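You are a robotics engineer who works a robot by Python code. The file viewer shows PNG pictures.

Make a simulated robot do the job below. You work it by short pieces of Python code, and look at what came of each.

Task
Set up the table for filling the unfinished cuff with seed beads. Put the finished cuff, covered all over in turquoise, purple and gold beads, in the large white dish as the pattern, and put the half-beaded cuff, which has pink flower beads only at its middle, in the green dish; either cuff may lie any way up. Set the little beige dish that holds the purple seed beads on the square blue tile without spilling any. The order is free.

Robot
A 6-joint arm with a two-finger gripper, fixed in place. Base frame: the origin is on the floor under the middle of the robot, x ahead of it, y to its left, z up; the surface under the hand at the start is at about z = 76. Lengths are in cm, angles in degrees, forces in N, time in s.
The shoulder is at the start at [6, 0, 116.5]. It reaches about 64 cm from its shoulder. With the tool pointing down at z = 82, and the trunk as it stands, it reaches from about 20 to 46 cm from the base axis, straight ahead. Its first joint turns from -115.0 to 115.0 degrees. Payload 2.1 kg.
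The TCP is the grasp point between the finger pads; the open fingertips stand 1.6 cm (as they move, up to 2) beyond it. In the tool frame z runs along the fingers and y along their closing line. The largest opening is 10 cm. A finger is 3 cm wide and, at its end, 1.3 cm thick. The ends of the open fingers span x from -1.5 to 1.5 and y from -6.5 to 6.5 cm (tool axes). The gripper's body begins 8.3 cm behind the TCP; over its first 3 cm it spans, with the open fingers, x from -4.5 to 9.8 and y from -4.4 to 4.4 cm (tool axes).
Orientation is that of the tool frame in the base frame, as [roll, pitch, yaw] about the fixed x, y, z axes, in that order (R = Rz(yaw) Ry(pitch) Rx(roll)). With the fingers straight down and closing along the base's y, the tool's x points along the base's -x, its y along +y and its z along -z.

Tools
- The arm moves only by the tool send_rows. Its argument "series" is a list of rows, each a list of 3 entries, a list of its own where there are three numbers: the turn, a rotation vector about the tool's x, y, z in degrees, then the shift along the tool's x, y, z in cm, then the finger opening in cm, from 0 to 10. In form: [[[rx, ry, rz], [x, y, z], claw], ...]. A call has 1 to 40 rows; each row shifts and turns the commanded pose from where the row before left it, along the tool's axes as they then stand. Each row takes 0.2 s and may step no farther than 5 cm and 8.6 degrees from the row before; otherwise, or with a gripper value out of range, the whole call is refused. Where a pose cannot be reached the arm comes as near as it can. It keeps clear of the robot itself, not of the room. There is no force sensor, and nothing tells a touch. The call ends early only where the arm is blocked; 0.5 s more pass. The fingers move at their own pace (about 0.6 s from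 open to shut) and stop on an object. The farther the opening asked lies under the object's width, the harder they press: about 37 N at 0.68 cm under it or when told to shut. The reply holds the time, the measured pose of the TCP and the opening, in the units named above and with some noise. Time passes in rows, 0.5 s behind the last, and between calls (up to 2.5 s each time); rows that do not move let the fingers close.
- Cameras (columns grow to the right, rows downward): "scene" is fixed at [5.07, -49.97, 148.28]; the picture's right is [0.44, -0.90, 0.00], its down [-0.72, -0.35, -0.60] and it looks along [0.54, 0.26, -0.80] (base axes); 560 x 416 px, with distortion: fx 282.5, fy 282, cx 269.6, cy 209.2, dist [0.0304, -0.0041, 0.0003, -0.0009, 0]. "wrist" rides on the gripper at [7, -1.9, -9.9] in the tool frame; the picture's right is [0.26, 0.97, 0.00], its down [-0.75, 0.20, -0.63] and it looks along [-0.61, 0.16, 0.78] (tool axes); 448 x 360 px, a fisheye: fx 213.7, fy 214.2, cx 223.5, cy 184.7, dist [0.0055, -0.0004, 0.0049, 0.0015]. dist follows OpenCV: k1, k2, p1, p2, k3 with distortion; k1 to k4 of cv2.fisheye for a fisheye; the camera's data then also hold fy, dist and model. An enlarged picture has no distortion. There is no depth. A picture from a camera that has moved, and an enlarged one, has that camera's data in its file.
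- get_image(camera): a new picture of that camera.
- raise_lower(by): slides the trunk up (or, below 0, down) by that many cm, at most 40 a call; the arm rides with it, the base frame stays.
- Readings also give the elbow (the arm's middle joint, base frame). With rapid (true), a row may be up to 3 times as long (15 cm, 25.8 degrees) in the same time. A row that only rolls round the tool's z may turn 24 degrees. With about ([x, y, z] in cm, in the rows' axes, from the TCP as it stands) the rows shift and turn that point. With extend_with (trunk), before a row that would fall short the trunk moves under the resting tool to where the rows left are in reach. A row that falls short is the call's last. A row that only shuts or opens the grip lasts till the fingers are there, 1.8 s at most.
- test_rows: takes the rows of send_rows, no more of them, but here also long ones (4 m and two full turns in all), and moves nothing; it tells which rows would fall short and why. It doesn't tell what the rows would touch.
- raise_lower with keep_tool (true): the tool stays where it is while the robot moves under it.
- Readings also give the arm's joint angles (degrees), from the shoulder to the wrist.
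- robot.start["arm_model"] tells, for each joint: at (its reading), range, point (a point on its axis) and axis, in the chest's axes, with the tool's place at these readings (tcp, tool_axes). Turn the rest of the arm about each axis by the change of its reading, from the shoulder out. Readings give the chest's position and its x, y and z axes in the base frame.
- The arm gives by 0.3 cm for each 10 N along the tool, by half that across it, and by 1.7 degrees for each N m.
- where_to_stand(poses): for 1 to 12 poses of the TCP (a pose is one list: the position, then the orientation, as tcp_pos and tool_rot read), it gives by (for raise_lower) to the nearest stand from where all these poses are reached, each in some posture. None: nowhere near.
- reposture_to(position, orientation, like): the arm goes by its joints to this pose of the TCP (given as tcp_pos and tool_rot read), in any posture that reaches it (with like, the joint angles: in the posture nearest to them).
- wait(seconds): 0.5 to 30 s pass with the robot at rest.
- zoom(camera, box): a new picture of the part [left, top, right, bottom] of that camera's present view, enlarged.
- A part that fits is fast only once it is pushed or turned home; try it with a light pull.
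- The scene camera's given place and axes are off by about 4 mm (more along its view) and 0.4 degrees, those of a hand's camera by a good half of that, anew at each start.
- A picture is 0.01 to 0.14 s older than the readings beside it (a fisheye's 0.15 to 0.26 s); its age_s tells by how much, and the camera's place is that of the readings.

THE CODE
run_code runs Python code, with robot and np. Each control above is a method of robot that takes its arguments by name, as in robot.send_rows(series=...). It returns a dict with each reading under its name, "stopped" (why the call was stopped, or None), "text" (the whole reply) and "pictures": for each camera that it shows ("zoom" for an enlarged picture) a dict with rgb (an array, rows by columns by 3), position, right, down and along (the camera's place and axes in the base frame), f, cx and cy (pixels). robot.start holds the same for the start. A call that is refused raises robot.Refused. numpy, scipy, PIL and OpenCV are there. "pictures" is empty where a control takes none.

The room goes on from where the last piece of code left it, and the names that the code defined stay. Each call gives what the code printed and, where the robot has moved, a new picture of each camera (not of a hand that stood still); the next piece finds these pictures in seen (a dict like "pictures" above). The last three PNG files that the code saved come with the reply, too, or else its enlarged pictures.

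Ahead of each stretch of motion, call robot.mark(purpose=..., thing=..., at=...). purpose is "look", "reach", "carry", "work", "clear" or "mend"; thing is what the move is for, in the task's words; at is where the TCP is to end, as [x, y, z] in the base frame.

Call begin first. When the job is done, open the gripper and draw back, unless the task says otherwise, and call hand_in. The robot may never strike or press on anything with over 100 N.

Request:
begin()

```text
The code runs in /workdir/runs/start0.
clock: 0.0
tcp_pos: [33.28, 1.19, 109.6]
tool_rot: [-180.0, 0.0, -179.9]
finger_gap: 10.03
joint angles: [-2.4, 12.6, 0.0, 101.6, 0.0, 65.8, 2.4]
elbow: [13.92, 0.49, 137.11]
trunk travel left (down, up): [-80.0, 19.0]
chest position: [0.05, 0.03, 116.46]
chest axes: [[1.0, 0.0002, 0.0], [-0.0002, 1.0, -0.0001], [0.0, 0.0001, 1.0]]
at 0 s; pictures: scene, wrist
```

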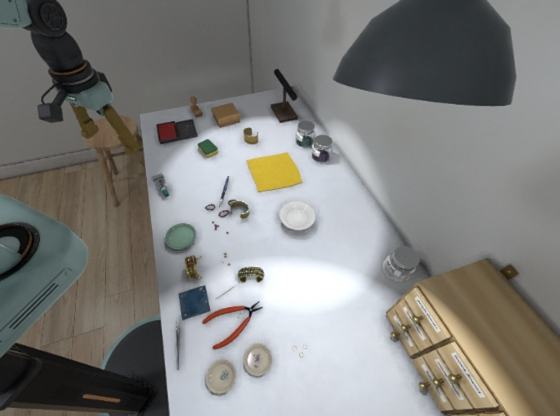

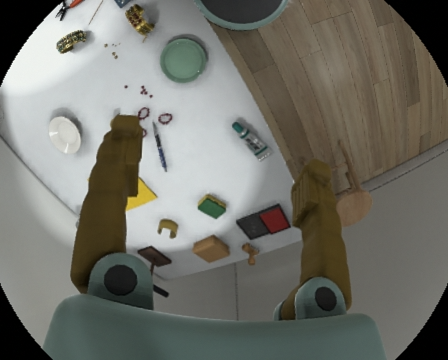

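```python
from PIL import Image
import cv2
print({k:v for k,v in robot.start.items() if k!='pictures'})
for k,p in robot.start['pictures'].items(): print(k,{a:b for a,b in p.items() if a!='rgb'})
Z={}
for n,b in dict(a=[150,180,290,300],b=[160,280,300,410],c=[200,100,340,240]).items():
    r=robot.zoom(camera='scene',box=b); Z[n]=r['pictures']['zoom']; print(Z[n]['rgb'].shape,{a:b for a,b in Z[n].items() if a!='rgb'})
```

```text
{'stopped': None, 'text': 'clock: 0.0\ntcp_pos: [33.28, 1.19, 109.6]\ntool_rot: [-180.0, 0.0, -179.9]\nfinger_gap: 10.03\njoint angles: [-2.4, 12.6, 0.0, 101.6, 0.0, 65.8, 2.4]\nelbow: [13.92, 0.49, 137.11]\ntrunk travel left (down, up): [-80.0, 19.0]\nchest position: [0.05, 0.03, 116.46]\nchest axes: [[1.0, 0.0002, 0.0], [-0.0002, 1.0, -0.0001], [0.0, 0.0001, 1.0]]', 'clock': 0.0, 'tcp_pos': [33.28, 1.19, 109.6], 'tool_rot': [-180.0, 0.0, -179.9], 'finger_gap': 10.03, 'joint angles': [-2.4, 12.6, 0.0, 101.6, 0.0, 65.8, 2.4], 'elbow': [13.92, 0.49, 137.11], 'trunk travel left (down, up)': [-80.0, 19.0], 'chest position': [0.05, 0.03, 116.46], 'chest axes': [[1.0, 0.0002, 0.0], [-0.0002, 1.0, -0.0001], [0.0, 0.0001, 1.0]], 'arm_model': {'at': [-2.37, 12.6, 0.0, 101.59, -0.01, 65.82, 2.36], 'range': [[-112.0, 112.0], [-18.0, 155.0], [0.0, 0.0], [2.0, 147.0], [-164.0, 164.0], [-115.0, 115.0], [-172.0, 172.0]], 'point': [[6.0, -0.01, -10.0], [6.0, -0.02, 0.0], [7.42, 0.04, 6.4], [13.68, 0.3, 20.66], [20.79, 0.59, 20.76], [33.28, 1.11, 15.14], [33.28, 1.11, 8.14]], 'axis': [[0.0, 0.0001, -1.0], [-0.0413, 0.9991, 0.0001], [0.0, 0.0, 0.0], [-0.0413, 0.9991, 0.0001], [0.9115, 0.0378, -0.4096], [-0.0414, 0.9991, 0.0], [-0.0001, 0.0, -1.0]], 'slides': [False, False, False, False, False, False, False], 'tcp': [33.28, 1.11, -6.86], 'tool_axes': [[-1.0, -0.0002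, 0.0001], [-0.0002, 1.0, 0.0], [-0.0001, 0.0, -1.0]]}}
scene {'position': array([  5.07, -49.97, 148.28]), 'right': array([ 0.4408, -0.8976,  0.    ]), 'down': array([-0.7192, -0.3532, -0.5983]), 'along': array([ 0.5371,  0.2638, -0.8012]), 'f': 282.5, 'cx': 269.6, 'cy': 209.2, 'fy': 282.0, 'dist': array([ 0.0304, -0.0041,  0.0003, -0.0009,  0.    ]), 'model': 'radial', 'age_s': 0.021}
wrist {'position': array([ 26.38,  -0.66, 119.5 ]), 'right': array([-0.2585,  0.966 , -0.0016]), 'down': array([0.7508, 0.202 , 0.629 ]), 'along': array([ 0.6079,  0.1613, -0.7774]), 'f': 213.7, 'cx': 223.5, 'cy': 184.7, 'fy': 214.2, 'dist': array([ 0.0055, -0.0004,  0.0049,  0.0015]), 'model': 'fisheye', 'age_s': 0.181}
(414, 560, 3) {'position': array([  5.07, -49.97, 148.28]), 'right': array([ 0.4408, -0.8976,  0.    ]), 'down': array([-0.7192, -0.3532, -0.5983]), 'along': array([ 0.5371,  0.2638, -0.8012]), 'f': 974.7, 'cx': 449.7, 'cy': 100.8, 'age_s': 0.021}
(414, 560, 3) {'position': array([  5.07, -49.97, 148.28]), 'right': array([ 0.4408, -0.8976,  0.    ]), 'down': array([-0.7192, -0.3532, -0.5983]), 'along': array([ 0.5371,  0.2638, -0.8012]), 'f': 914.0, 'cx': 406.8, 'cy': -227.8, 'age_s': 0.021}
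(414, 560, 3) {'position': array([  5.07, -49.97, 148.28]), 'right': array([ 0.4408, -0.8976,  0.    ]), 'down': array([-0.7192, -0.3532, -0.5983]), 'along': array([ 0.5371,  0.2638, -0.8012]), 'f': 835.9, 'cx': 278.5, 'cy': 322.4, 'age_s': 0.021}
at 0 s; pictures: 002_zoom.png, 003_zoom.png, 004_zoom.png
```

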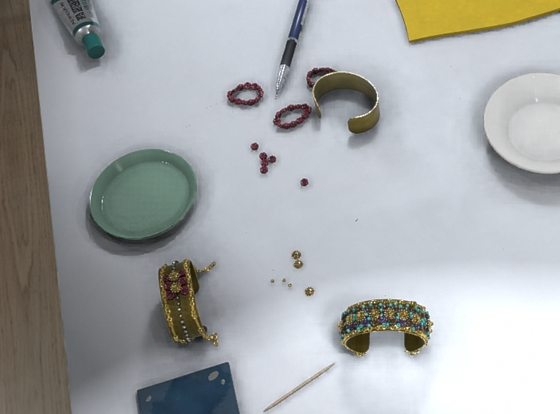

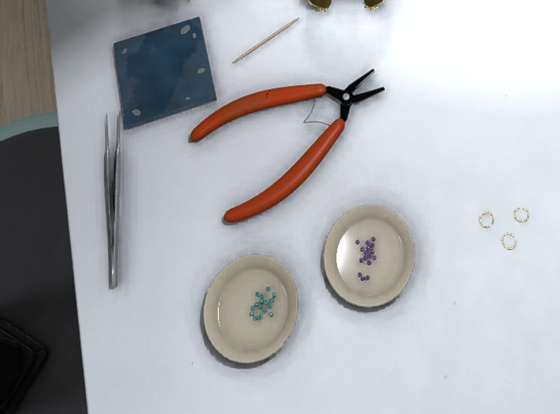

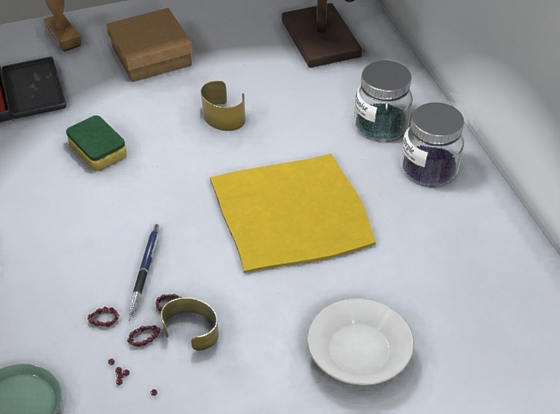

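```python
for n,b in dict(half=[168,245,218,290],fin=[228,255,274,295],pd=[232,335,285,385]).items():
    r=robot.zoom(camera='scene',box=b); Z[n]=r['pictures']['zoom']; print(Z[n]['rgb'].shape,{a:b for a,b in Z[n].items() if a in('f','cx','cy')})
```

```text
(414, 560, 3) {'f': 2599.8, 'cx': 981.2, 'cy': -328.5}
(414, 560, 3) {'f': 2928.1, 'cx': 472.4, 'cy': -474.4}
(414, 560, 3) {'f': 2388.1, 'cx': 372.6, 'cy': -1058.2}
at 0 s; pictures: 005_zoom.png, 006_zoom.png, 007_zoom.png
```

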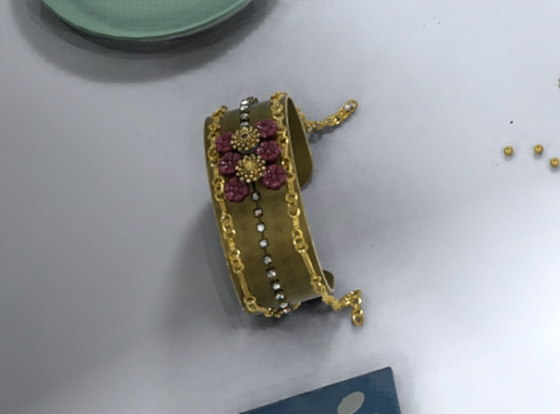

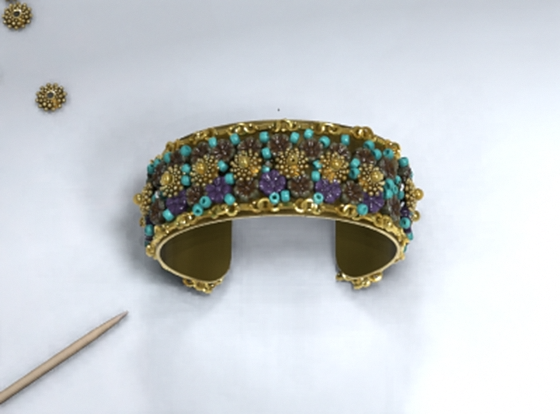

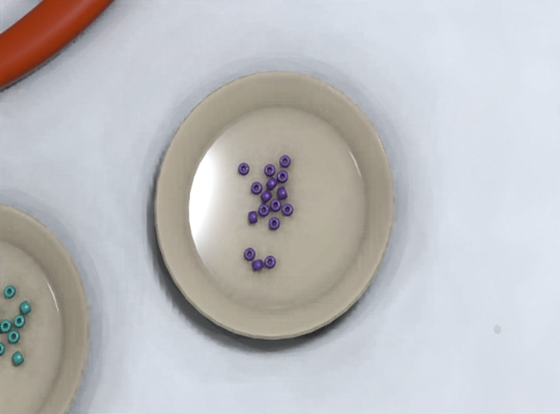

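```python
for n,b in dict(whalf=[110,0,170,50],wfin=[45,15,105,65],wg=[150,30,220,90]).items():
    r=robot.zoom(camera='wrist',box=b); Z[n]=r['pictures']['zoom']; print(Z[n]['rgb'].shape,{a:b for a,b in Z[n].items() if a!='rgb'})
```

```text
(448, 448, 3) {'position': array([ 26.38,  -0.66, 119.5 ]), 'right': array([-0.2585,  0.966 , -0.0016]), 'down': array([0.7508, 0.202 , 0.629 ]), 'along': array([ 0.6079,  0.1613, -0.7774]), 'f': 764.4, 'cx': 649.7, 'cy': 1016.0, 'age_s': 0.181}
(448, 448, 3) {'position': array([ 26.38,  -0.66, 119.5 ]), 'right': array([-0.2585,  0.966 , -0.0016]), 'down': array([0.7508, 0.202 , 0.629 ]), 'along': array([ 0.6079,  0.1613, -0.7774]), 'f': 310.5, 'cx': 665.7, 'cy': 665.7, 'age_s': 0.181}
(448, 448, 3) {'position': array([ 26.38,  -0.66, 119.5 ]), 'right': array([-0.2585,  0.966 , -0.0016]), 'down': array([0.7508, 0.202 , 0.629 ]), 'along': array([ 0.6079,  0.1613, -0.7774]), 'f': 996.9, 'cx': 451.4, 'cy': 919.2, 'age_s': 0.181}
at 0 s; pictures: 008_zoom.png, 009_zoom.png, 010_zoom.png
```

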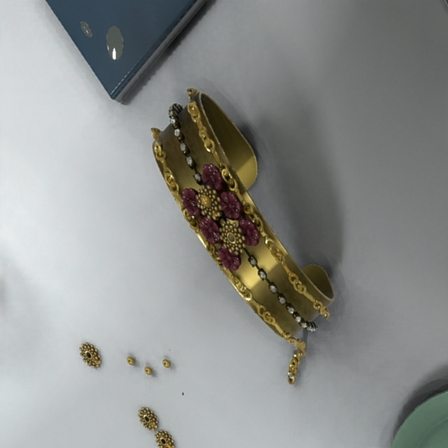

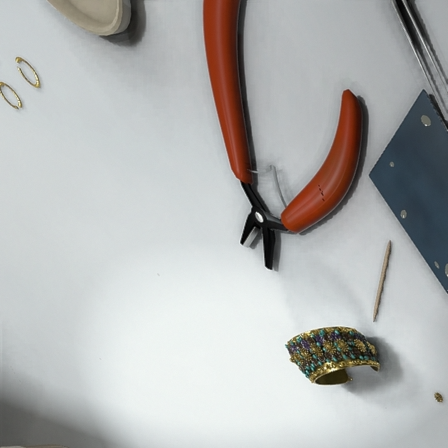

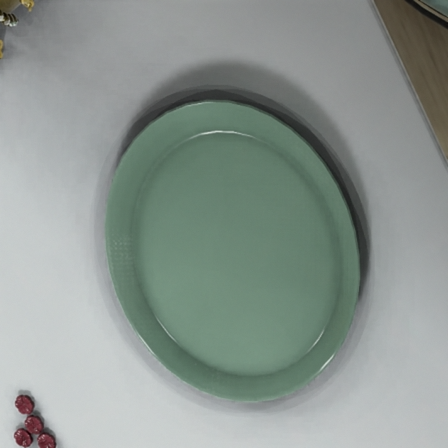

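```python
def ray(p,u,v):
    if p.get('model')=='fisheye':
        K=np.array([[p['f'],0,p['cx']],[0,p['fy'],p['cy']],[0,0,1]])
        x,y=cv2.fisheye.undistortPoints(np.array([[[u,v]]],float),K,np.array(p['dist']))[0,0]
    elif p.get('model')=='radial':
        K=np.array([[p['f'],0,p['cx']],[0,p['fy'],p['cy']],[0,0,1]])
        x,y=cv2.undistortPoints(np.array([[[u,v]]],float),K,np.array(p['dist']))[0,0]
    else:
        x,y=(u-p['cx'])/p['f'],(v-p['cy'])/p['f']
    d=x*np.array(p['right'])+y*np.array(p['down'])+np.array(p['along'])
    return np.array(p['position'],float),d/np.linalg.norm(d)
def onz(p,u,v,z):
    o,d=ray(p,u,v); return o+d*(z-o[2])/d[2]
def tri(*obs):
    A=np.zeros((3,3));b=np.zeros(3);rs=[ray(*o) for o in obs]
    for o,d in rs:
        M=np.eye(3)-np.outer(d,d);A+=M;b+=M@o
    X=np.linalg.solve(A,b)
    return X.round(2),[round(float(np.linalg.norm(np.cross(X-o,d))),2) for o,d in rs]
def proj(p,X):
    X=np.atleast_2d(X)-np.array(p['position']);C=np.stack([X@p['right'],X@p['down'],X@p['along']],1)
    if p.get('model')=='fisheye':
        K=np.array([[p['f'],0,p['cx']],[0,p['fy'],p['cy']],[0,0,1]])
        return cv2.fisheye.projectPoints(C[None],np.zeros(3),np.zeros(3),K,np.array(p['dist']))[0][0]
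    if p.get('model')=='radial':
        K=np.array([[p['f'],0,p['cx']],[0,p['fy'],p['cy']],[0,0,1]])
        return cv2.projectPoints(C,np.zeros(3),np.zeros(3),K,np.array(p['dist']))[0][:,0]
    return C[:,:2]/C[:,2:]*p['f']+[p['cx'],p['cy']]
def ortho(p,x0,x1,y0,y1,z,s=20):
    xs=np.arange(x1,x0,-1/s);ys=np.arange(y1,y0,-1/s)
    Y,X=np.meshgrid(ys,xs);P=np.stack([X.ravel(),Y.ravel(),np.full(X.size,z)],1)
    uv=proj(p,P).astype(np.float32).reshape(X.shape+(2,))
    return cv2.remap(p['rgb'],uv[...,0],uv[...,1],cv2.INTER_CUBIC)
np.set_printoptions(precision=2,suppress=True)
print('bead1',tri((Z['half'],508,151),(Z['whalf'],166,364)))
print('bead2',tri((Z['half'],539,149),(Z['whalf'],148,371)))
print('bead3',tri((Z['half'],555,162),(Z['whalf'],131,361)))
print('daisy',tri((Z['fin'],51,96),(Z['whalf'],91,355)))
print('tile corner',tri((Z['half'],391,367),(Z['whalf'],113,95)))
print('half top a',tri((Z['half'],245,137),(Z['whalf'],231,237)))
print('half top b',tri((Z['half'],251,167),(Z['whalf'],207,203)))
print('toothpick',tri((Z['fin'],127,313),(Z['wfin'],375,321)))
print('pliers',tri((Z['b'],346,97),(Z['wfin'],259,217)))
print('red bead',tri((Z['a'],254,146),(Z['wg'],47,440)))
S=robot.start['pictures']['scene'];W0=robot.start['pictures']['wrist']
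for n,b in dict(green=[158,215,204,260],white=[270,193,325,243],tile=[170,278,220,325]).items():
    r=robot.zoom(camera='scene',box=b); Z[n]=r['pictures']['zoom']
```

```text
bead1 (array([ 30.74, -21.27,  76.03]), [0.02, 0.02])
bead2 (array([ 31.21, -22.07,  76.01]), [0.04, 0.04])
bead3 (array([ 31.05, -22.74,  76.01]), [0.04, 0.04])
daisy (array([ 31.3 , -24.41,  75.95]), [0.05, 0.05])
tile corner (array([ 23.25, -22.05,  76.43]), [0.11, 0.11])
half top a (array([ 26.01, -16.27,  80.99]), [0.06, 0.06])
half top b (array([ 25.33, -16.99,  81.02]), [0.04, 0.04])
toothpick (array([ 26.94, -29.29,  75.92]), [0.07, 0.07])
pliers (array([ 22.86, -36.02,  76.83]), [0.01, 0.01])
red bead (array([ 40.28, -13.47,  77.53]), [0.21, 0.21])
at 0 s; pictures: 011_zoom.png, 012_zoom.png, 013_zoom.png
```

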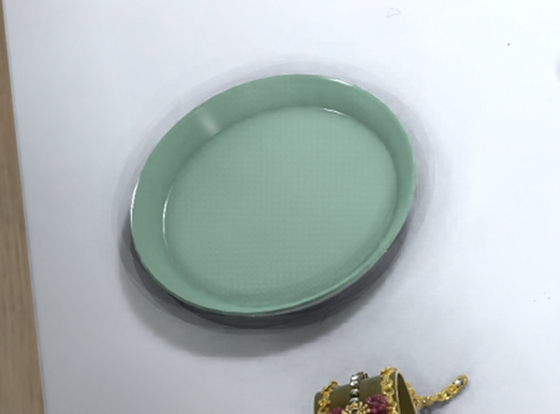

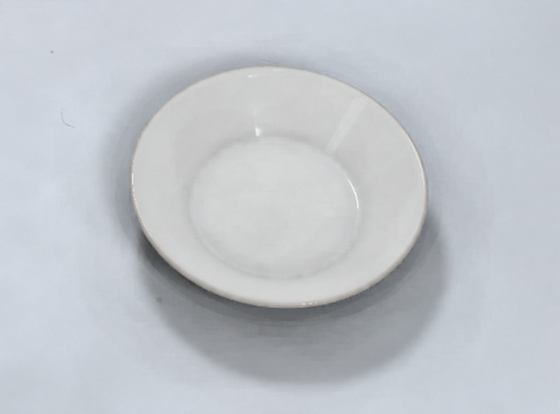

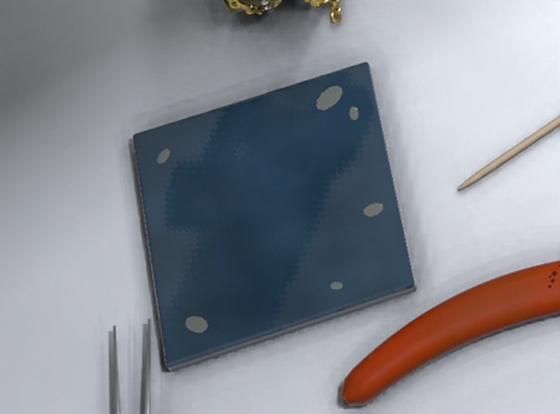

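```python
for n,b in dict(ww=[42,108,90,160],wfin2=[55,28,91,56]).items():
    r=robot.zoom(camera='wrist',box=b); Z[n]=r['pictures']['zoom']; print({a:b for a,b in Z[n].items() if a in('f','cx','cy')})
o=ortho(S,0,70,-60,10,75.9,14);Image.fromarray(o).save('o.png')
from scipy.optimize import least_squares
def circ(p,pts,z):
    P=np.array([onz(p,u,v,z)[:2] for u,v in pts])
    r=least_squares(lambda q:np.linalg.norm(P-q[:2],axis=1)-q[2],[*P.mean(0),4]);return r.x,np.abs(r.fun).max().round(2)
gp=[(131,220),(160,140),(220,92),(300,73),(370,92),(415,170),(390,242),(330,297),(250,316),(170,290)]
gw=[(106,220),(135,135),(210,100),(290,130),(345,205),(359,275),(330,366),(250,401),(175,374),(125,310)]
for z in (77,77.5,78): print(z,circ(Z['green'],gp,z),circ(Z['wg'],gw,z))
pp=[(155,205),(180,125),(230,82),(280,71),(340,93),(385,155),(394,205),(370,278),(320,327),(270,339),(210,318),(170,270)]
for z in (77,77.5,78): print(z,circ(Z['pd'],pp,z))
T=np.array([onz(Z['tile'],u,v,76.4) for u,v in [(133,135),(367,62),(414,287),(165,367)]]);print(T,T.mean(0))
```

```text
{'f': 945.0, 'cx': 1130.3, 'cy': 525.0}
{'f': 940.2, 'cx': 1228.9, 'cy': 1172.5}
77 (array([32.61, -7.34,  4.49]), np.float64(0.09)) (array([32.45, -7.18,  4.49]), np.float64(0.09))
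77.5 (array([32.42, -7.64,  4.46]), np.float64(0.09)) (array([32.38, -7.1 ,  4.43]), np.float64(0.09))
78 (array([32.22, -7.93,  4.43]), np.float64(0.09)) (array([32.31, -7.02,  4.38]), np.float64(0.09))
77 (array([ 13.99, -42.65,   3.18]), np.float64(0.04))
77.5 (array([ 13.93, -42.7 ,   3.16]), np.float64(0.04))
78 (array([ 13.87, -42.75,   3.14]), np.float64(0.04))
[[ 18.46 -17.13  76.4 ]
 [ 23.36 -22.04  76.4 ]
 [ 18.39 -26.97  76.4 ]
 [ 13.49 -21.97  76.4 ]] [ 18.42 -22.03  76.4 ]
at 0 s; pictures: o.png
```

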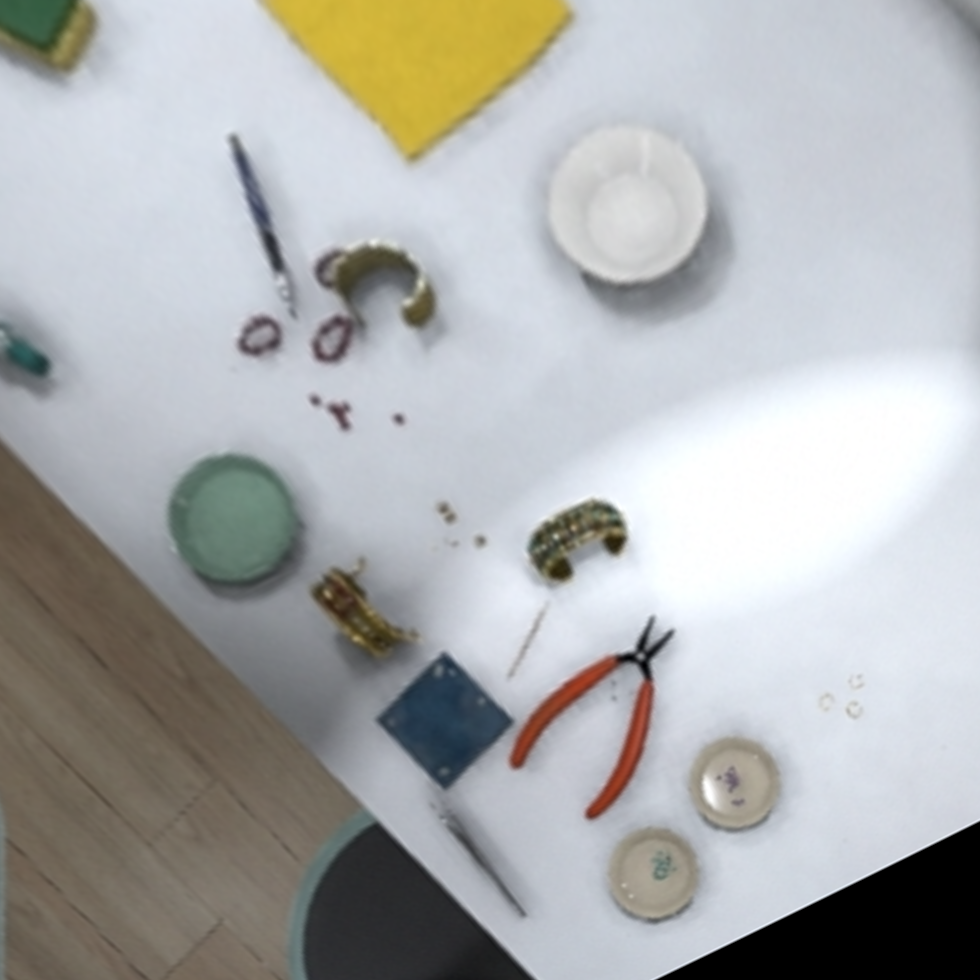

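```python
for n in ('ww','wfin2'): Image.fromarray(Z[n]['rgb']).resize((896,896),Image.LANCZOS).save(n+'.png')
Image.fromarray(Z['fin']['rgb']).resize((1120,828),Image.LANCZOS).save('fin.png')
```

```text
at 0 s; pictures: ww.png, wfin2.png, fin.png
```

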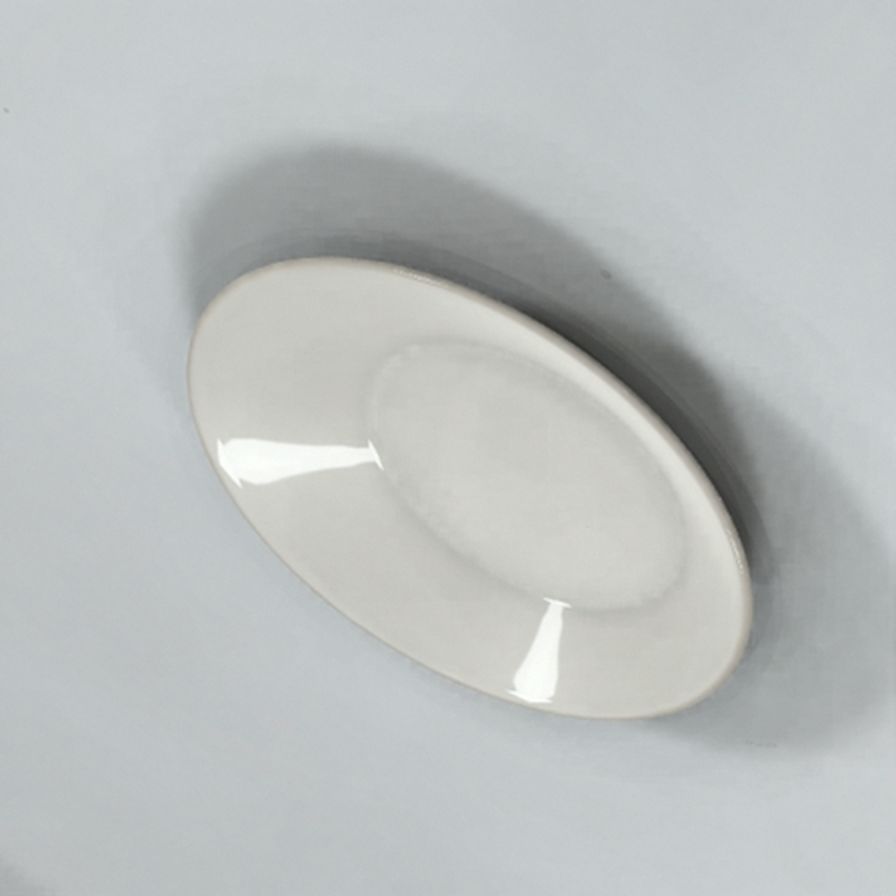

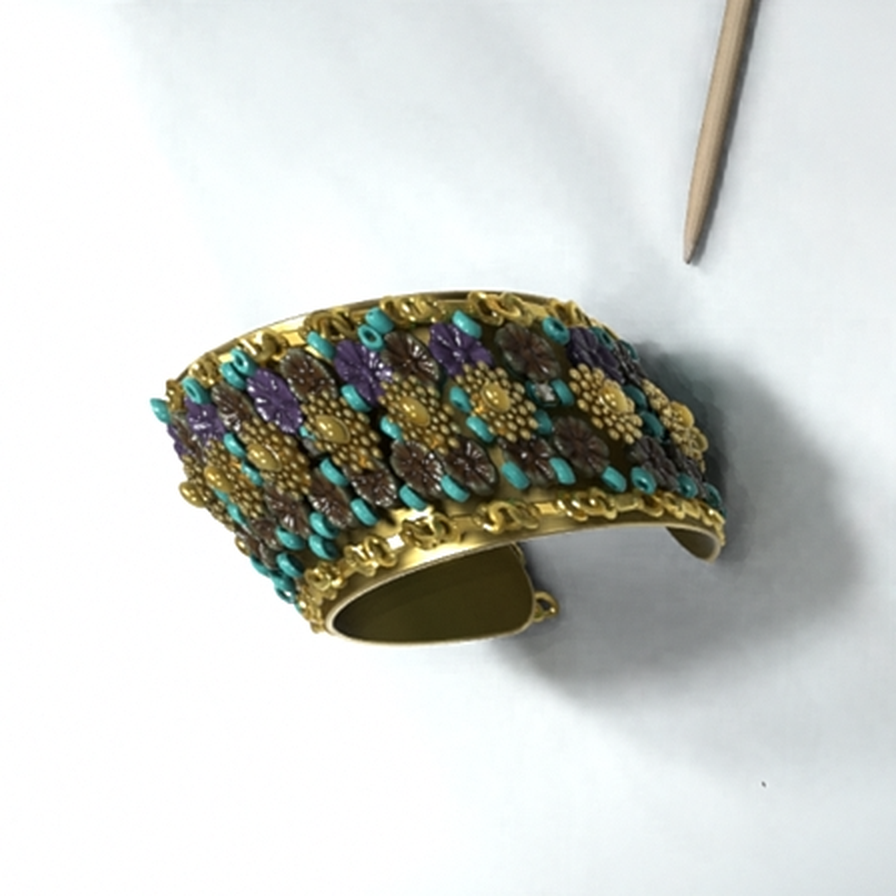

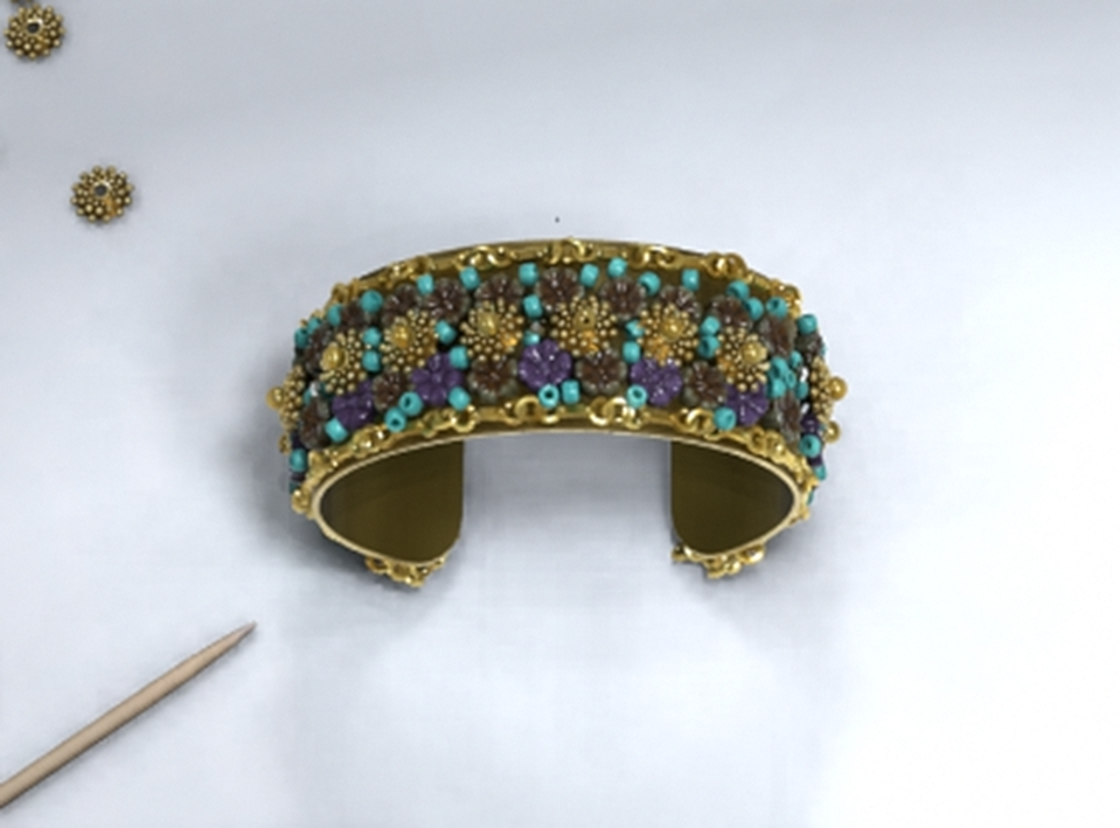

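```python
wp=[(131,180),(160,110),(210,76),(265,66),(340,82),(400,127),(428,200),(400,265),(350,298),(295,308),(220,292),(155,245)]
wwp=[(u/2,v/2) for u,v in [(188,370),(225,288),(320,257),(450,282),(570,342),(680,442),(752,600),(720,685),(620,719),(480,692),(340,610),(230,490)]]
for z in (77.5,78,78.5,79): print(z,circ(Z['white'],wp,z),circ(Z['ww'],wwp,z))
wb=[(189,200),(215,152),(265,137),(320,150),(355,190),(350,240),(280,278),(215,255)]
wwb=[(u/2,v/2) for u,v in [(368,400),(440,340),(560,375),(650,455),(688,540),(610,610),(500,578),(400,490)]]
for z in (76,76.5,77): print(z,circ(Z['white'],wb,z),circ(Z['ww'],wwb,z))
F=[(333,357),(403,330),(486,325),(590,318),(680,330),(756,352)]
Wf=[(680,415),(616,398),(497,396),(412,409),(334,430),(264,457)]
for a,b in zip(F,Wf): print(tri((Z['fin'],a[0]/2,a[1]/2),(Z['wfin2'],b[0]/2,b[1]/2)))
print('side',tri((Z['fin'],838/2,388/2),(Z['wfin2'],215/2,478/2)),tri((Z['fin'],835/2,432/2),(Z['wfin2'],190/2,491/2)))
for z in (78,78.5,79):
  a=onz(Z['fin'],310/2,505/2,z);b=onz(Z['fin'],805/2,502/2,z);print(a,b,np.degrees(np.arctan2(*(a-b)[1::-1])))
Image.fromarray(Z['half']['rgb']).resize((1120,828),Image.LANCZOS).save('half.png')
Image.fromarray(Z['whalf']['rgb']).resize((896,896),Image.LANCZOS).save('whalf.png')
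```

```text
77.5 (array([ 54.26, -35.34,   5.51]), np.float64(0.1)) (array([ 54.27, -36.04,   5.6 ]), np.float64(0.04))
78 (array([ 53.92, -35.44,   5.47]), np.float64(0.1)) (array([ 53.94, -35.61,   5.53]), np.float64(0.04))
78.5 (array([ 53.57, -35.54,   5.43]), np.float64(0.1)) (array([ 53.61, -35.19,   5.47]), np.float64(0.04))
79 (array([ 53.22, -35.65,   5.39]), np.float64(0.1)) (array([ 53.28, -34.77,   5.4 ]), np.float64(0.04))
76 (array([ 54.24, -35.24,   3.23]), np.float64(0.05)) (array([ 54.26, -35.97,   3.3 ]), np.float64(0.05))
76.5 (array([ 53.9 , -35.34,   3.21]), np.float64(0.05)) (array([ 53.94, -35.56,   3.26]), np.float64(0.05))
77 (array([ 53.56, -35.44,   3.18]), np.float64(0.05)) (array([ 53.62, -35.16,   3.22]), np.float64(0.05))
(array([ 29.32, -28.9 ,  78.05]), [0.59, 0.59])
(array([ 29.59, -29.6 ,  78.53]), [0.86, 0.86])
(array([ 29.91, -30.75,  79.29]), [0.78, 0.78])
(array([ 30.44, -31.93,  79.48]), [0.84, 0.84])
(array([ 30.89, -33.07,  79.53]), [0.73, 0.73])
(array([ 31.28, -34.11,  79.52]), [0.5, 0.5])
side (array([ 31.63, -35.2 ,  79.11]), [0.34, 0.34]) (array([ 31.52, -35.48,  79.06]), [0.06, 0.06])
[ 28.07 -29.74  78.  ] [ 30.86 -35.33  78.  ] 116.52083765663694
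[ 27.9  -29.88  78.5 ] [ 30.68 -35.44  78.5 ] 116.52083765663694
[ 27.74 -30.03  79.  ] [ 30.49 -35.54  79.  ] 116.52083765663697
at 0 s; pictures: half.png, whalf.png
```

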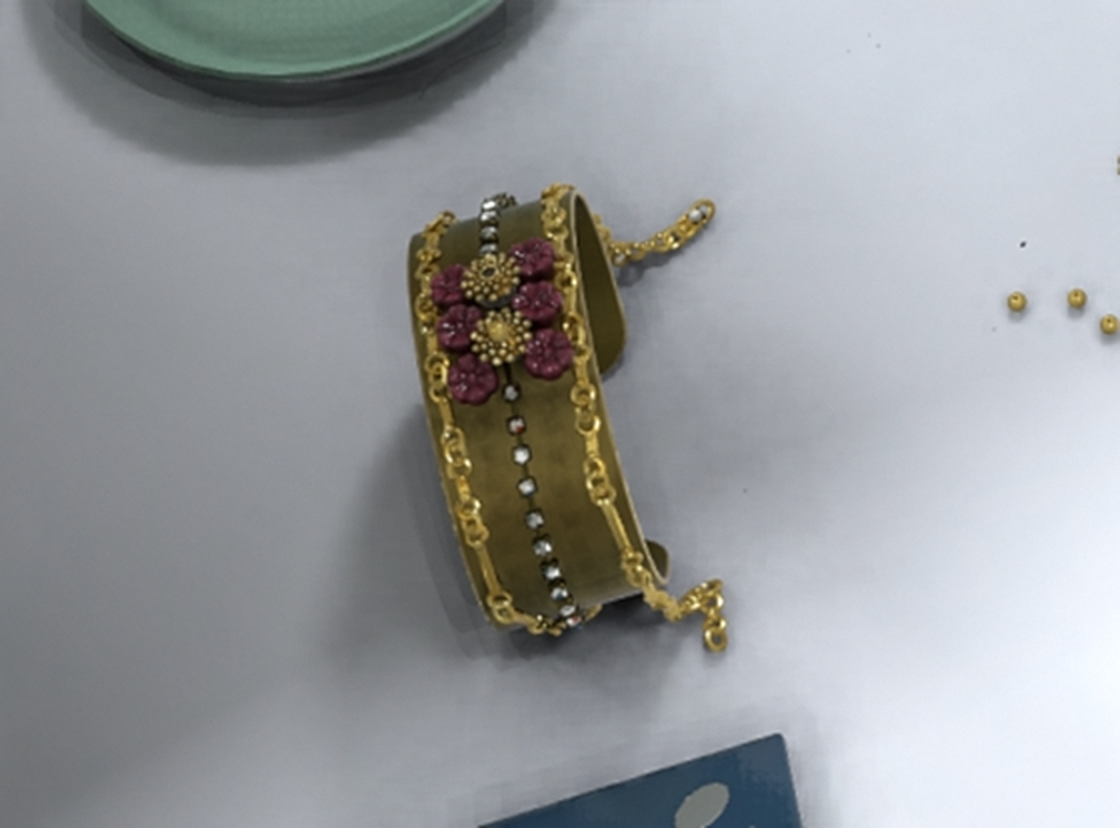

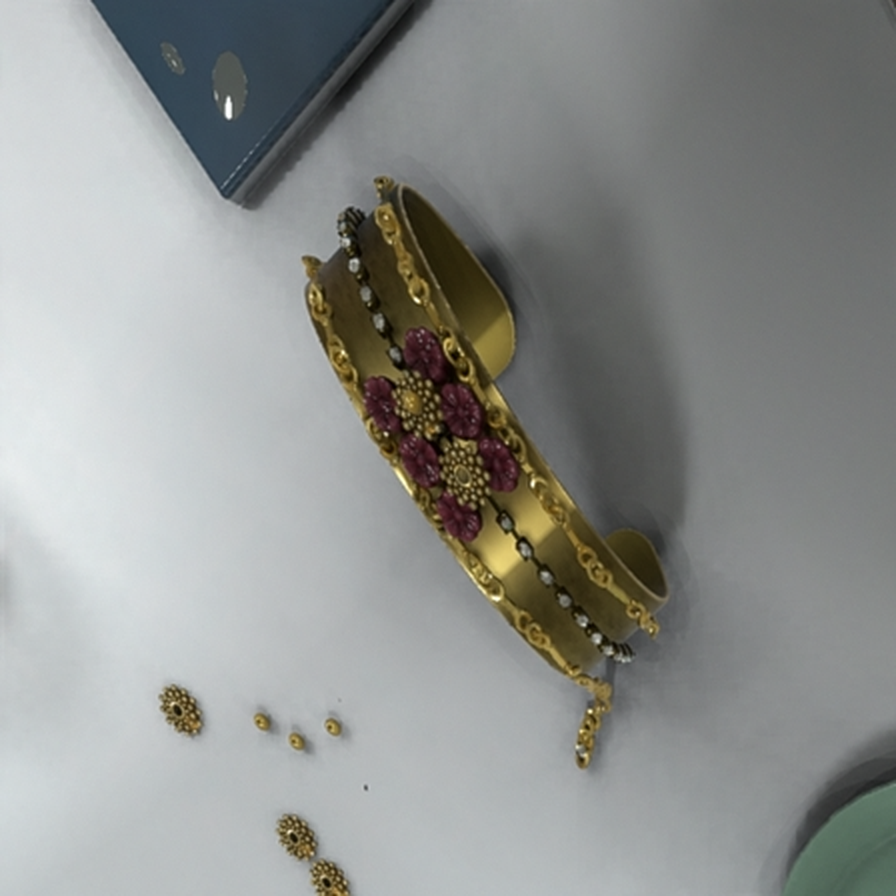

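```python
for a,b in zip(F[1:],Wf): print(tri((Z['fin'],a[0]/2,a[1]/2),(Z['wfin2'],b[0]/2,b[1]/2)))
# half cuff rhinestones
for a,b in [((512,393),(396,354)),((517,426),(381,323)),((522,454),(366,294)),((528,487),(354,266)),((535,520),(347,242))]:
    print('rh',tri((Z['half'],a[0]/2,a[1]/2),(Z['whalf'],b[0]/2,b[1]/2)))
print('chain end',tri((Z['half'],707/2,207/2),(Z['whalf'],583/2,763/2)))
for z in (76,77,78,79): print(z,onz(Z['half'],716/2,640/2,z),onz(Z['half'],714/2,588/2,z))
for z in (78.3,):
    print([onz(Z['whalf'],u/2,v/2,z) for u,v in [(402,185),(665,598),(350,210),(628,655),(308,260),(600,690)]])
    print([onz(Z['half'],u/2,v/2,z) for u,v in [(578,190),(665,582),(408,240),(500,628),(497,196),(572,622)]])
from scipy.spatial.transform import Rotation as Rot
def Rdown(yaw): return Rot.from_euler('xyz',[180,0,yaw],degrees=True)
print(Rdown(180).as_matrix())
```

```text
(array([ 29.73, -29.32,  77.72]), [1.01, 1.01])
(array([ 29.98, -30.24,  77.88]), [1.24, 1.24])
(array([ 30.4 , -31.57,  78.51]), [1.25, 1.25])
(array([ 30.8 , -32.75,  78.64]), [1.15, 1.15])
(array([ 31.16, -33.83,  78.71]), [0.93, 0.93])
rh (array([ 24.76, -17.43,  80.58]), [0.06, 0.06])
rh (array([ 24.42, -17.72,  80.41]), [0.06, 0.06])
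rh (array([ 24.13, -17.98,  80.31]), [0.06, 0.06])
rh (array([ 23.82, -18.24,  80.08]), [0.06, 0.06])
rh (array([ 23.54, -18.47,  79.75]), [0.06, 0.06])
chain end (array([ 29.99, -16.08,  75.95]), [0.07, 0.07])
76 [ 24.24 -20.25  76.  ] [ 24.9  -19.76  76.  ]
77 [ 23.97 -20.66  77.  ] [ 24.62 -20.18  77.  ]
78 [ 23.71 -21.07  78.  ] [ 24.35 -20.6   78.  ]
79 [ 23.44 -21.48  79.  ] [ 24.07 -21.01  79.  ]
[array([ 22.43, -18.08,  78.3 ]), array([ 26.71, -13.59,  78.3 ]), array([ 22.97, -19.  ,  78.3 ]), array([ 27.77, -14.31,  78.3 ]), array([ 23.79, -19.8 ,  78.3 ]), array([ 28.46, -14.86,  78.3 ])]
[array([ 28.63, -15.3 ,  78.3 ]), array([ 24.03, -20.04,  78.3 ]), array([ 26.83, -13.51,  78.3 ]), array([ 22.43, -18.34,  78.3 ]), array([ 28.02, -14.27,  78.3 ]), array([ 22.95, -19.2 ,  78.3 ])]
[[-1.  0.  0.]
 [ 0.  1.  0.]
 [ 0.  0. -1.]]
at 0 s; pictures: none, as the robot has not moved
```

```python
for a,b in zip(F,Wf[1:]+[(215,478)]): print(tri((Z['fin'],a[0]/2,a[1]/2),(Z['wfin2'],b[0]/2,b[1]/2)))
print(tri((Z['fin'],275/2,397/2),(Z['wfin2'],680/2,415/2)),tri((Z['fin'],838/2,388/2),(Z['wfin2'],190/2,491/2)))
for z in (78,78.3,78.6):
  print(z,[onz(Z['wfin2'],u/2,v/2,z) for u,v in [(325,620),(722,545)]])
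print(robot.where_to_stand(poses=[[53.8,-35.4,81,180,0,116.5+0],[53.8,-35.4,81,180,0,180-33],[30,-32,79,180,0,116.5],[25.5,-16.8,79,180,0,222],[32.5,-7.2,80,180,0,222],[14,-42.7,77.7,180,0,120],[18.4,-22,78,180,0,135]])['text'])
```

```text
(array([ 29.18, -29.17,  78.86]), [0.44, 0.44])
(array([ 29.53, -30.11,  79.93]), [0.42, 0.42])
(array([ 29.95, -31.11,  80.26]), [0.39, 0.39])
(array([ 30.53, -32.25,  80.36]), [0.43, 0.43])
(array([ 31.01, -33.35,  80.32]), [0.31, 0.31])
(array([ 31.38, -34.3 ,  80.09]), [0.2, 0.2])
(array([ 28.91, -28.63,  78.16]), [0.16, 0.16]) (array([ 31.69, -35.29,  79.41]), [0.17, 0.17])
78 [array([ 32.9 , -35.01,  78.  ]), array([ 30.23, -28.48,  78.  ])]
78.3 [array([ 32.85, -34.76,  78.3 ]), array([ 30.2 , -28.28,  78.3 ])]
78.6 [array([ 32.8 , -34.52,  78.6 ]), array([ 30.17, -28.08,  78.6 ])]
by: None
at 0 s; pictures: scene, wrist
```

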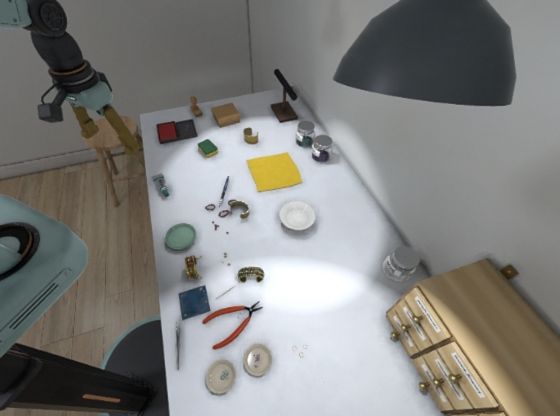

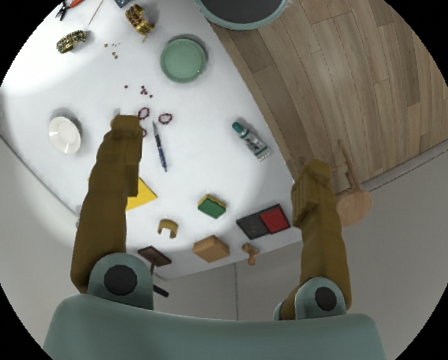

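```python
for a,b in zip([(275,397)]+F,Wf[1:]+[(215,478),(190,491)]): print(tri((Z['fin'],a[0]/2,a[1]/2),(Z['wfin2'],b[0]/2,b[1]/2)))
AM=robot.start['arm_model'];JI=[0,1,3,4,5,6]
def fk(q,cz):
    R=np.eye(3);t=np.zeros(3);pts=[]
    for i,a in zip(JI,q):
        ax=np.array(AM['axis'][i]);ax=ax/np.linalg.norm(ax);p=np.array(AM['point'][i])
        pts.append(R@p+t+[0,0,cz])
        Ri=Rot.from_rotvec(ax*np.radians(a-AM['at'][i])).as_matrix()
        t=t+R@(p-Ri@p);R=R@Ri
    return R@np.array(AM['tcp'])+t+[0.03,0.05,cz],Rot.from_matrix(R@np.array(AM['tool_axes']).T),pts
LO=np.array([AM['range'][i][0] for i in JI]);HI=np.array([AM['range'][i][1] for i in JI])
def ik(p,R,cz,q0):
    def f(q):
        a,b,_=fk(q,cz);return np.r_[a-p,(b*R.inv()).as_rotvec()*20,(q-q0)*1e-4]
    r=least_squares(f,np.clip(q0,LO+.01,HI-.01),bounds=(LO,HI));return r.x,np.linalg.norm(r.fun[:6])
def RT(head,tilt):
    # tool x (camera side) toward heading; fingers lean toward heading by tilt
    return Rot.from_euler('z',head,degrees=True)*Rot.from_euler('y',-tilt,degrees=True)*Rot.from_euler('x',180,degrees=True)
def mkpath(p0,h0,t0,keys):
    out=[];cur=np.r_[p0,h0,t0]
    for k in keys:
        k=np.array(k,float)
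        for s in np.linspace(0,1,9)[1:]: out.append(cur+(k-cur)*s)
        cur=k
    return out
q0=np.array([AM['at'][i] for i in JI])
for cz in (96.5,):
    q=q0.copy()
    keys=[(25.5,-16.7,87,223,0),(25.5,-16.7,79.5,223,0),(25.5,-16.7,84,223,0),(32,-7,80,235,0),(32,-7,86,235,0),(14,-42,85,268,8),(13.95,-42.7,78,268,8),(14,-42.7,82,268,8),(18.4,-22,82,268,8),(18.4,-22,78.5,268,8),(18.4,-22,85,268,8),(28,-27.5,85,296.5,50),(29.8,-31,79.4,296.5,50),(29.8,-31,85,296.5,50),(52.7,-34.5,84,313,50),(52.7,-34.5,80.1,313,50)]
    for i,k in enumerate(mkpath([33.3,1.2,109.6+cz-116.5],180,0,keys)):
        q,e=ik(k[:3],RT(k[3],k[4]),cz,q)
        if i%8==7 or (i>=88 and i%2): print(k,q.round(0),round(e,2))
r=robot.zoom(camera='scene',box=[0,170,240,416]);Z['ch']=r['pictures']['zoom']
print([onz(S,u,v,75.9) for u,v in [(143,150),(152,240),(161,320),(169,410)]])
print([onz(S,u,v,z) for u,v in [(88,258),(80,280),(10,345)] for z in (106,102)])
```

```text
(array([ 28.78, -28.9 ,  78.97]), [0.02, 0.02])
(array([ 29.12, -29.67,  80.26]), [0.01, 0.01])
(array([ 29.57, -30.46,  80.89]), [0.04, 0.04])
(array([ 30.04, -31.42,  81.13]), [0.01, 0.01])
(array([ 30.64, -32.52,  81.14]), [0.02, 0.02])
(array([ 31.1 , -33.53,  80.88]), [0.01, 0.01])
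(array([ 31.44, -34.39,  80.38]), [0.03, 0.03])
[ 25.5 -16.7  87.  223.    0. ] [ 41.  11. 112.  -0.  57. -84.] 0.0
[ 25.5 -16.7  79.5 223.    0. ] [ 41.  22. 120.  -0.  38. -84.] 0.0
[ 25.5 -16.7  84.  223.    0. ] [ 41.  15. 116.  -0.  49. -84.] 0.0
[ 32.  -7.  80. 235.   0.] [ 15.  24. 116.  -0.  41. -70.] 0.0
[ 32.  -7.  86. 235.   0.] [ 15.  15. 109.  -0.  56. -70.] 0.0
[ 14. -42.  85. 268.   8.] [  78.   54.   45.   -2.   73. -166.] 0.0
[ 13.95 -42.7   78.   268.     8.  ] [  79.   61.   50.   -2.   61. -166.] 0.0
[ 14.  -42.7  82.  268.    8. ] [  78.   58.   45.   -2.   69. -166.] 0.0
[ 18.4 -22.   82.  268.    8. ] [  57.   12.  128.   -8.   34. -138.] 0.0
[ 18.4 -22.   78.5 268.    8. ] [  57.   19.  131.  -11.   24. -135.] 0.0
[ 18.4 -22.   85.  268.    8. ] [  57.    7.  124.   -7.   42. -140.] 0.0
[ 20.8  -23.38  85.   275.12  18.5 ] [  49.    6.  129.  -21.   32. -128.] 0.0
[ 23.2  -24.75  85.   282.25  29.  ] [  44.    7.  134.  -47.   22. -104.] 0.0
[ 25.6  -26.12  85.   289.38  39.5 ] [  41.   10.  139. -101.   19.  -54.] 0.0
[ 28.  -27.5  85.  296.5  50. ] [  41.   16.  142. -144.   31.  -16.] 0.0
[ 28.45 -28.38  83.6  296.5   50.  ] [  42.   21.  140. -149.   33.  -13.] 0.0
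[ 28.9  -29.25  82.2  296.5   50.  ] [  43.   26.  137. -152.   35.  -10.] 0.0
[ 29.35 -30.12  80.8  296.5   50.  ] [  44.   31.  134. -154.   36.   -8.] 0.0
[ 29.8 -31.   79.4 296.5  50. ] [  44.   36.  131. -156.   38.   -7.] 0.0
[ 29.8 -31.   80.8 296.5  50. ] [  44.   32.  131. -154.   35.   -9.] 0.0
[ 29.8 -31.   82.2 296.5  50. ] [  44.   29.  132. -152.   32.  -12.] 0.0
[ 29.8 -31.   83.6 296.5  50. ] [  44.   25.  131. -148.   29.  -16.] 0.0
[ 29.8 -31.   85.  296.5  50. ] [  44.   22.  131. -144.   25.  -20.] 0.0
[ 35.52 -31.88  84.75 300.62  50.  ] [  40.   30.  116. -133.   21.  -32.] 0.0
[ 41.25 -32.75  84.5  304.75  50.  ] [  36.   39.   99. -113.   16.  -54.] 0.0
[ 46.98 -33.62  84.25 308.88  50.  ] [ 34.  50.  76. -72.  14. -98.] 0.0
[ 52.7 -34.5  84.  313.   50. ] [  32.   69.   38.  -27.   26. -146.] 0.0
[ 52.7  -34.5   83.03 313.    50.  ] [  32.   70.   39.  -28.   24. -144.] 0.0
[ 52.7  -34.5   82.05 313.    50.  ] [  32.   72.   39.  -30.   23. -143.] 0.0
[ 52.7  -34.5   81.07 313.    50.  ] [  32.   73.   39.  -31.   22. -141.] 0.0
[ 52.7 -34.5  80.1 313.   50. ] [  32.   75.   38.  -33.   21. -140.] 0.0
[array([57.61, 28.81, 75.9 ]), array([28.2 , -0.11, 75.9 ]), array([ 11.34, -17.22,  75.9 ]), array([ -2.04, -30.37,  75.9 ])]
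[array([ 11.39, -13.81, 106.  ]), array([ 11.99, -10.39, 102.  ]), array([  8.11, -15.69, 106.  ]), array([  8.4 , -12.45, 102.  ]), array([ -2.47, -14.79, 106.  ]), array([ -3.19, -11.46, 102.  ])]
at 0 s; pictures: 018_zoom.png
```

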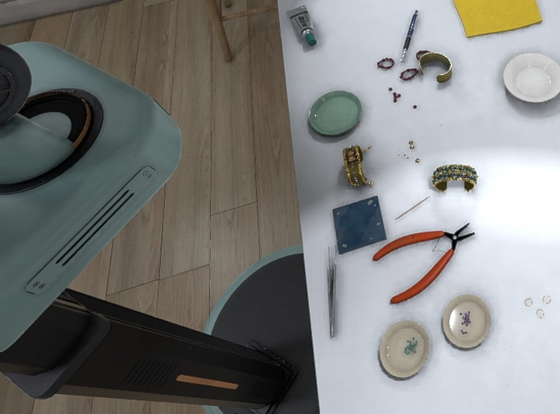

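```python
CUR=dict(s=np.array([33.28,1.19,109.6,180.1,0.0]),g=10.0)
def plan(keys,v=3.5,w=7.0,cut=2.0,s0=None,g0=None,ramp=2):
    # keys: (x,y,z,heading,tilt,gap); rounded corners, eased ends
    pts=[np.r_[CUR['s'] if s0 is None else s0,CUR['g'] if g0 is None else g0]]+[np.array(k,float) for k in keys]
    def L(a,b): return max(np.linalg.norm(a[:3]-b[:3])/v,np.hypot(a[3]-b[3],a[4]-b[4])/w,1e-6)
    D=[pts[0]]
    for i in range(1,len(pts)-1):
        a,b,c=pts[i-1:i+2]
        fa=min(.5,cut/max(np.linalg.norm(a[:3]-b[:3]),1e-6));fc=min(.5,cut/max(np.linalg.norm(c[:3]-b[:3]),1e-6))
        A=b+(a-b)*fa;C=b+(c-b)*fc
        for s in np.linspace(0,1,11): D.append((1-s)**2*A+2*s*(1-s)*b+s*s*C)
    D.append(pts[-1]);D=np.array(D)
    c=np.r_[0,np.cumsum([L(a,b) for a,b in zip(D[:-1],D[1:])])]
    n=1
    while True:
        sp=np.minimum(1,np.minimum(np.arange(1,n+1),np.arange(n,0,-1))/(ramp+1))
        if sp.sum()>=c[-1]: break
        n+=1
    u=np.cumsum(sp)/sp.sum()*c[-1]
    P=np.array([np.interp(u,c,D[:,j]) for j in range(6)]).T
    rows=[];prev=pts[0]
    for p in P:
        Ra=RT(prev[3],prev[4]);Rb=RT(p[3],p[4])
        rows.append([(Ra.inv()*Rb).as_rotvec(degrees=True).tolist(),Ra.inv().apply(p[:3]-prev[:3]).tolist(),float(p[5])]);prev=p
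    return rows,P
def report(r):
    p=np.array(r['tcp_pos']);R=Rot.from_euler('xyz',r['tool_rot'],degrees=True)
    print('stopped',r['stopped'],'pos',p,'err',p-CUR['s'][:3],'rot err',(R*RT(*CUR['s'][3:]).inv()).as_rotvec(degrees=True),'gap',r['finger_gap'],'q',r['joint angles'],'chest',r['chest position'],'t',r['clock'])
def go(keys,**k):
    rows,P=plan(keys,**k);r=robot.send_rows(series=rows);CUR['s']=P[-1,:5].copy();CUR['g']=P[-1,5];report(r);return r
def grip(g,n=1):
    r=robot.send_rows(series=[[[0,0,0],[0,0,0],g]]*n);CUR['g']=g;report(r);return r
robot.mark(purpose='reach',thing='half-beaded cuff',at=[25.6,-16.7,79.6])
r=robot.raise_lower(by=-19);CUR['s'][2]-=19;report(r)
if not r['stopped']:
    r=go([(26.3,-15,88,219,0,5.5),(25.6,-16.7,85,223,0,5.5)])
```

```text
stopped None pos [33.3   1.09 90.64] err [ 0.02 -0.1   0.04] rot err [-0. -0.  0.] gap 10.03 q [-2.4, 12.6, 0.0, 101.5, 0.0, 65.9, 2.4] chest [-0.03, -0.01, 97.57] t 2.8
stopped None pos [ 25.56 -16.61  85.09] err [-0.04  0.09  0.09] rot err [-0.08 -0.21 -0.3 ] gap 5.59 q [40.6, 14.4, 0.0, 116.3, 0.2, 49.1, -83.4] chest [-0.03, -0.02, 97.57] t 5.1
at 5 s; pictures: scene, wrist
```

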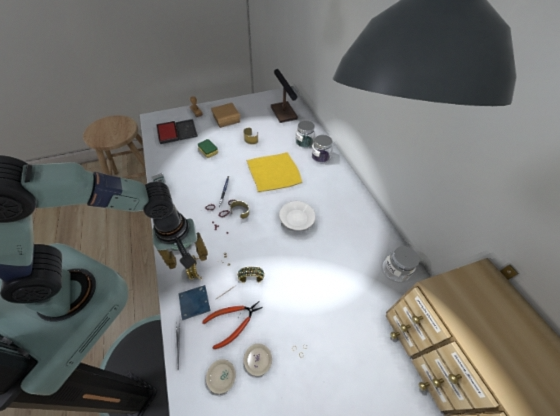

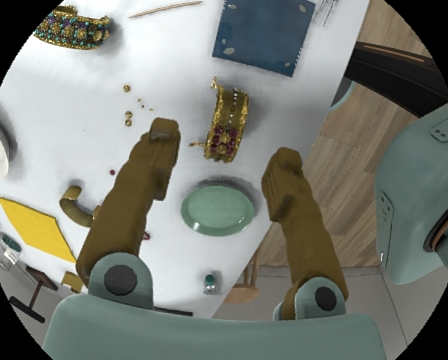

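```python
def ov(p,pts,name,k=2):
    im=cv2.resize(p['rgb'],None,fx=k,fy=k,interpolation=cv2.INTER_CUBIC)
    for uv in proj(p,np.array(pts,float)): cv2.circle(im,tuple(int(round((a+.5)*k-.5)) for a in uv),3,(255,0,0),-1)
    Image.fromarray(im).save(name)
def ring(c,r,z,n=24): return [(c[0]+r*np.cos(a),c[1]+r*np.sin(a),z) for a in np.linspace(0,2*np.pi,n,endpoint=False)]
Z['h2']=robot.zoom(camera='wrist',box=[175,70,280,175])['pictures']['zoom']
Z['g2']=robot.zoom(camera='wrist',box=[170,165,265,255])['pictures']['zoom']
ov(Z['h2'],[(26.01,-16.27,80.99),(25.33,-16.99,81.02),(24.13,-17.98,80.31),(29.99,-16.08,75.95),(24.24,-20.25,76)],'a.png')
ov(Z['g2'],ring((32.55,-7.25),4.49,76.9),'b.png')
```

```text
at 5 s; pictures: a.png, b.png
```

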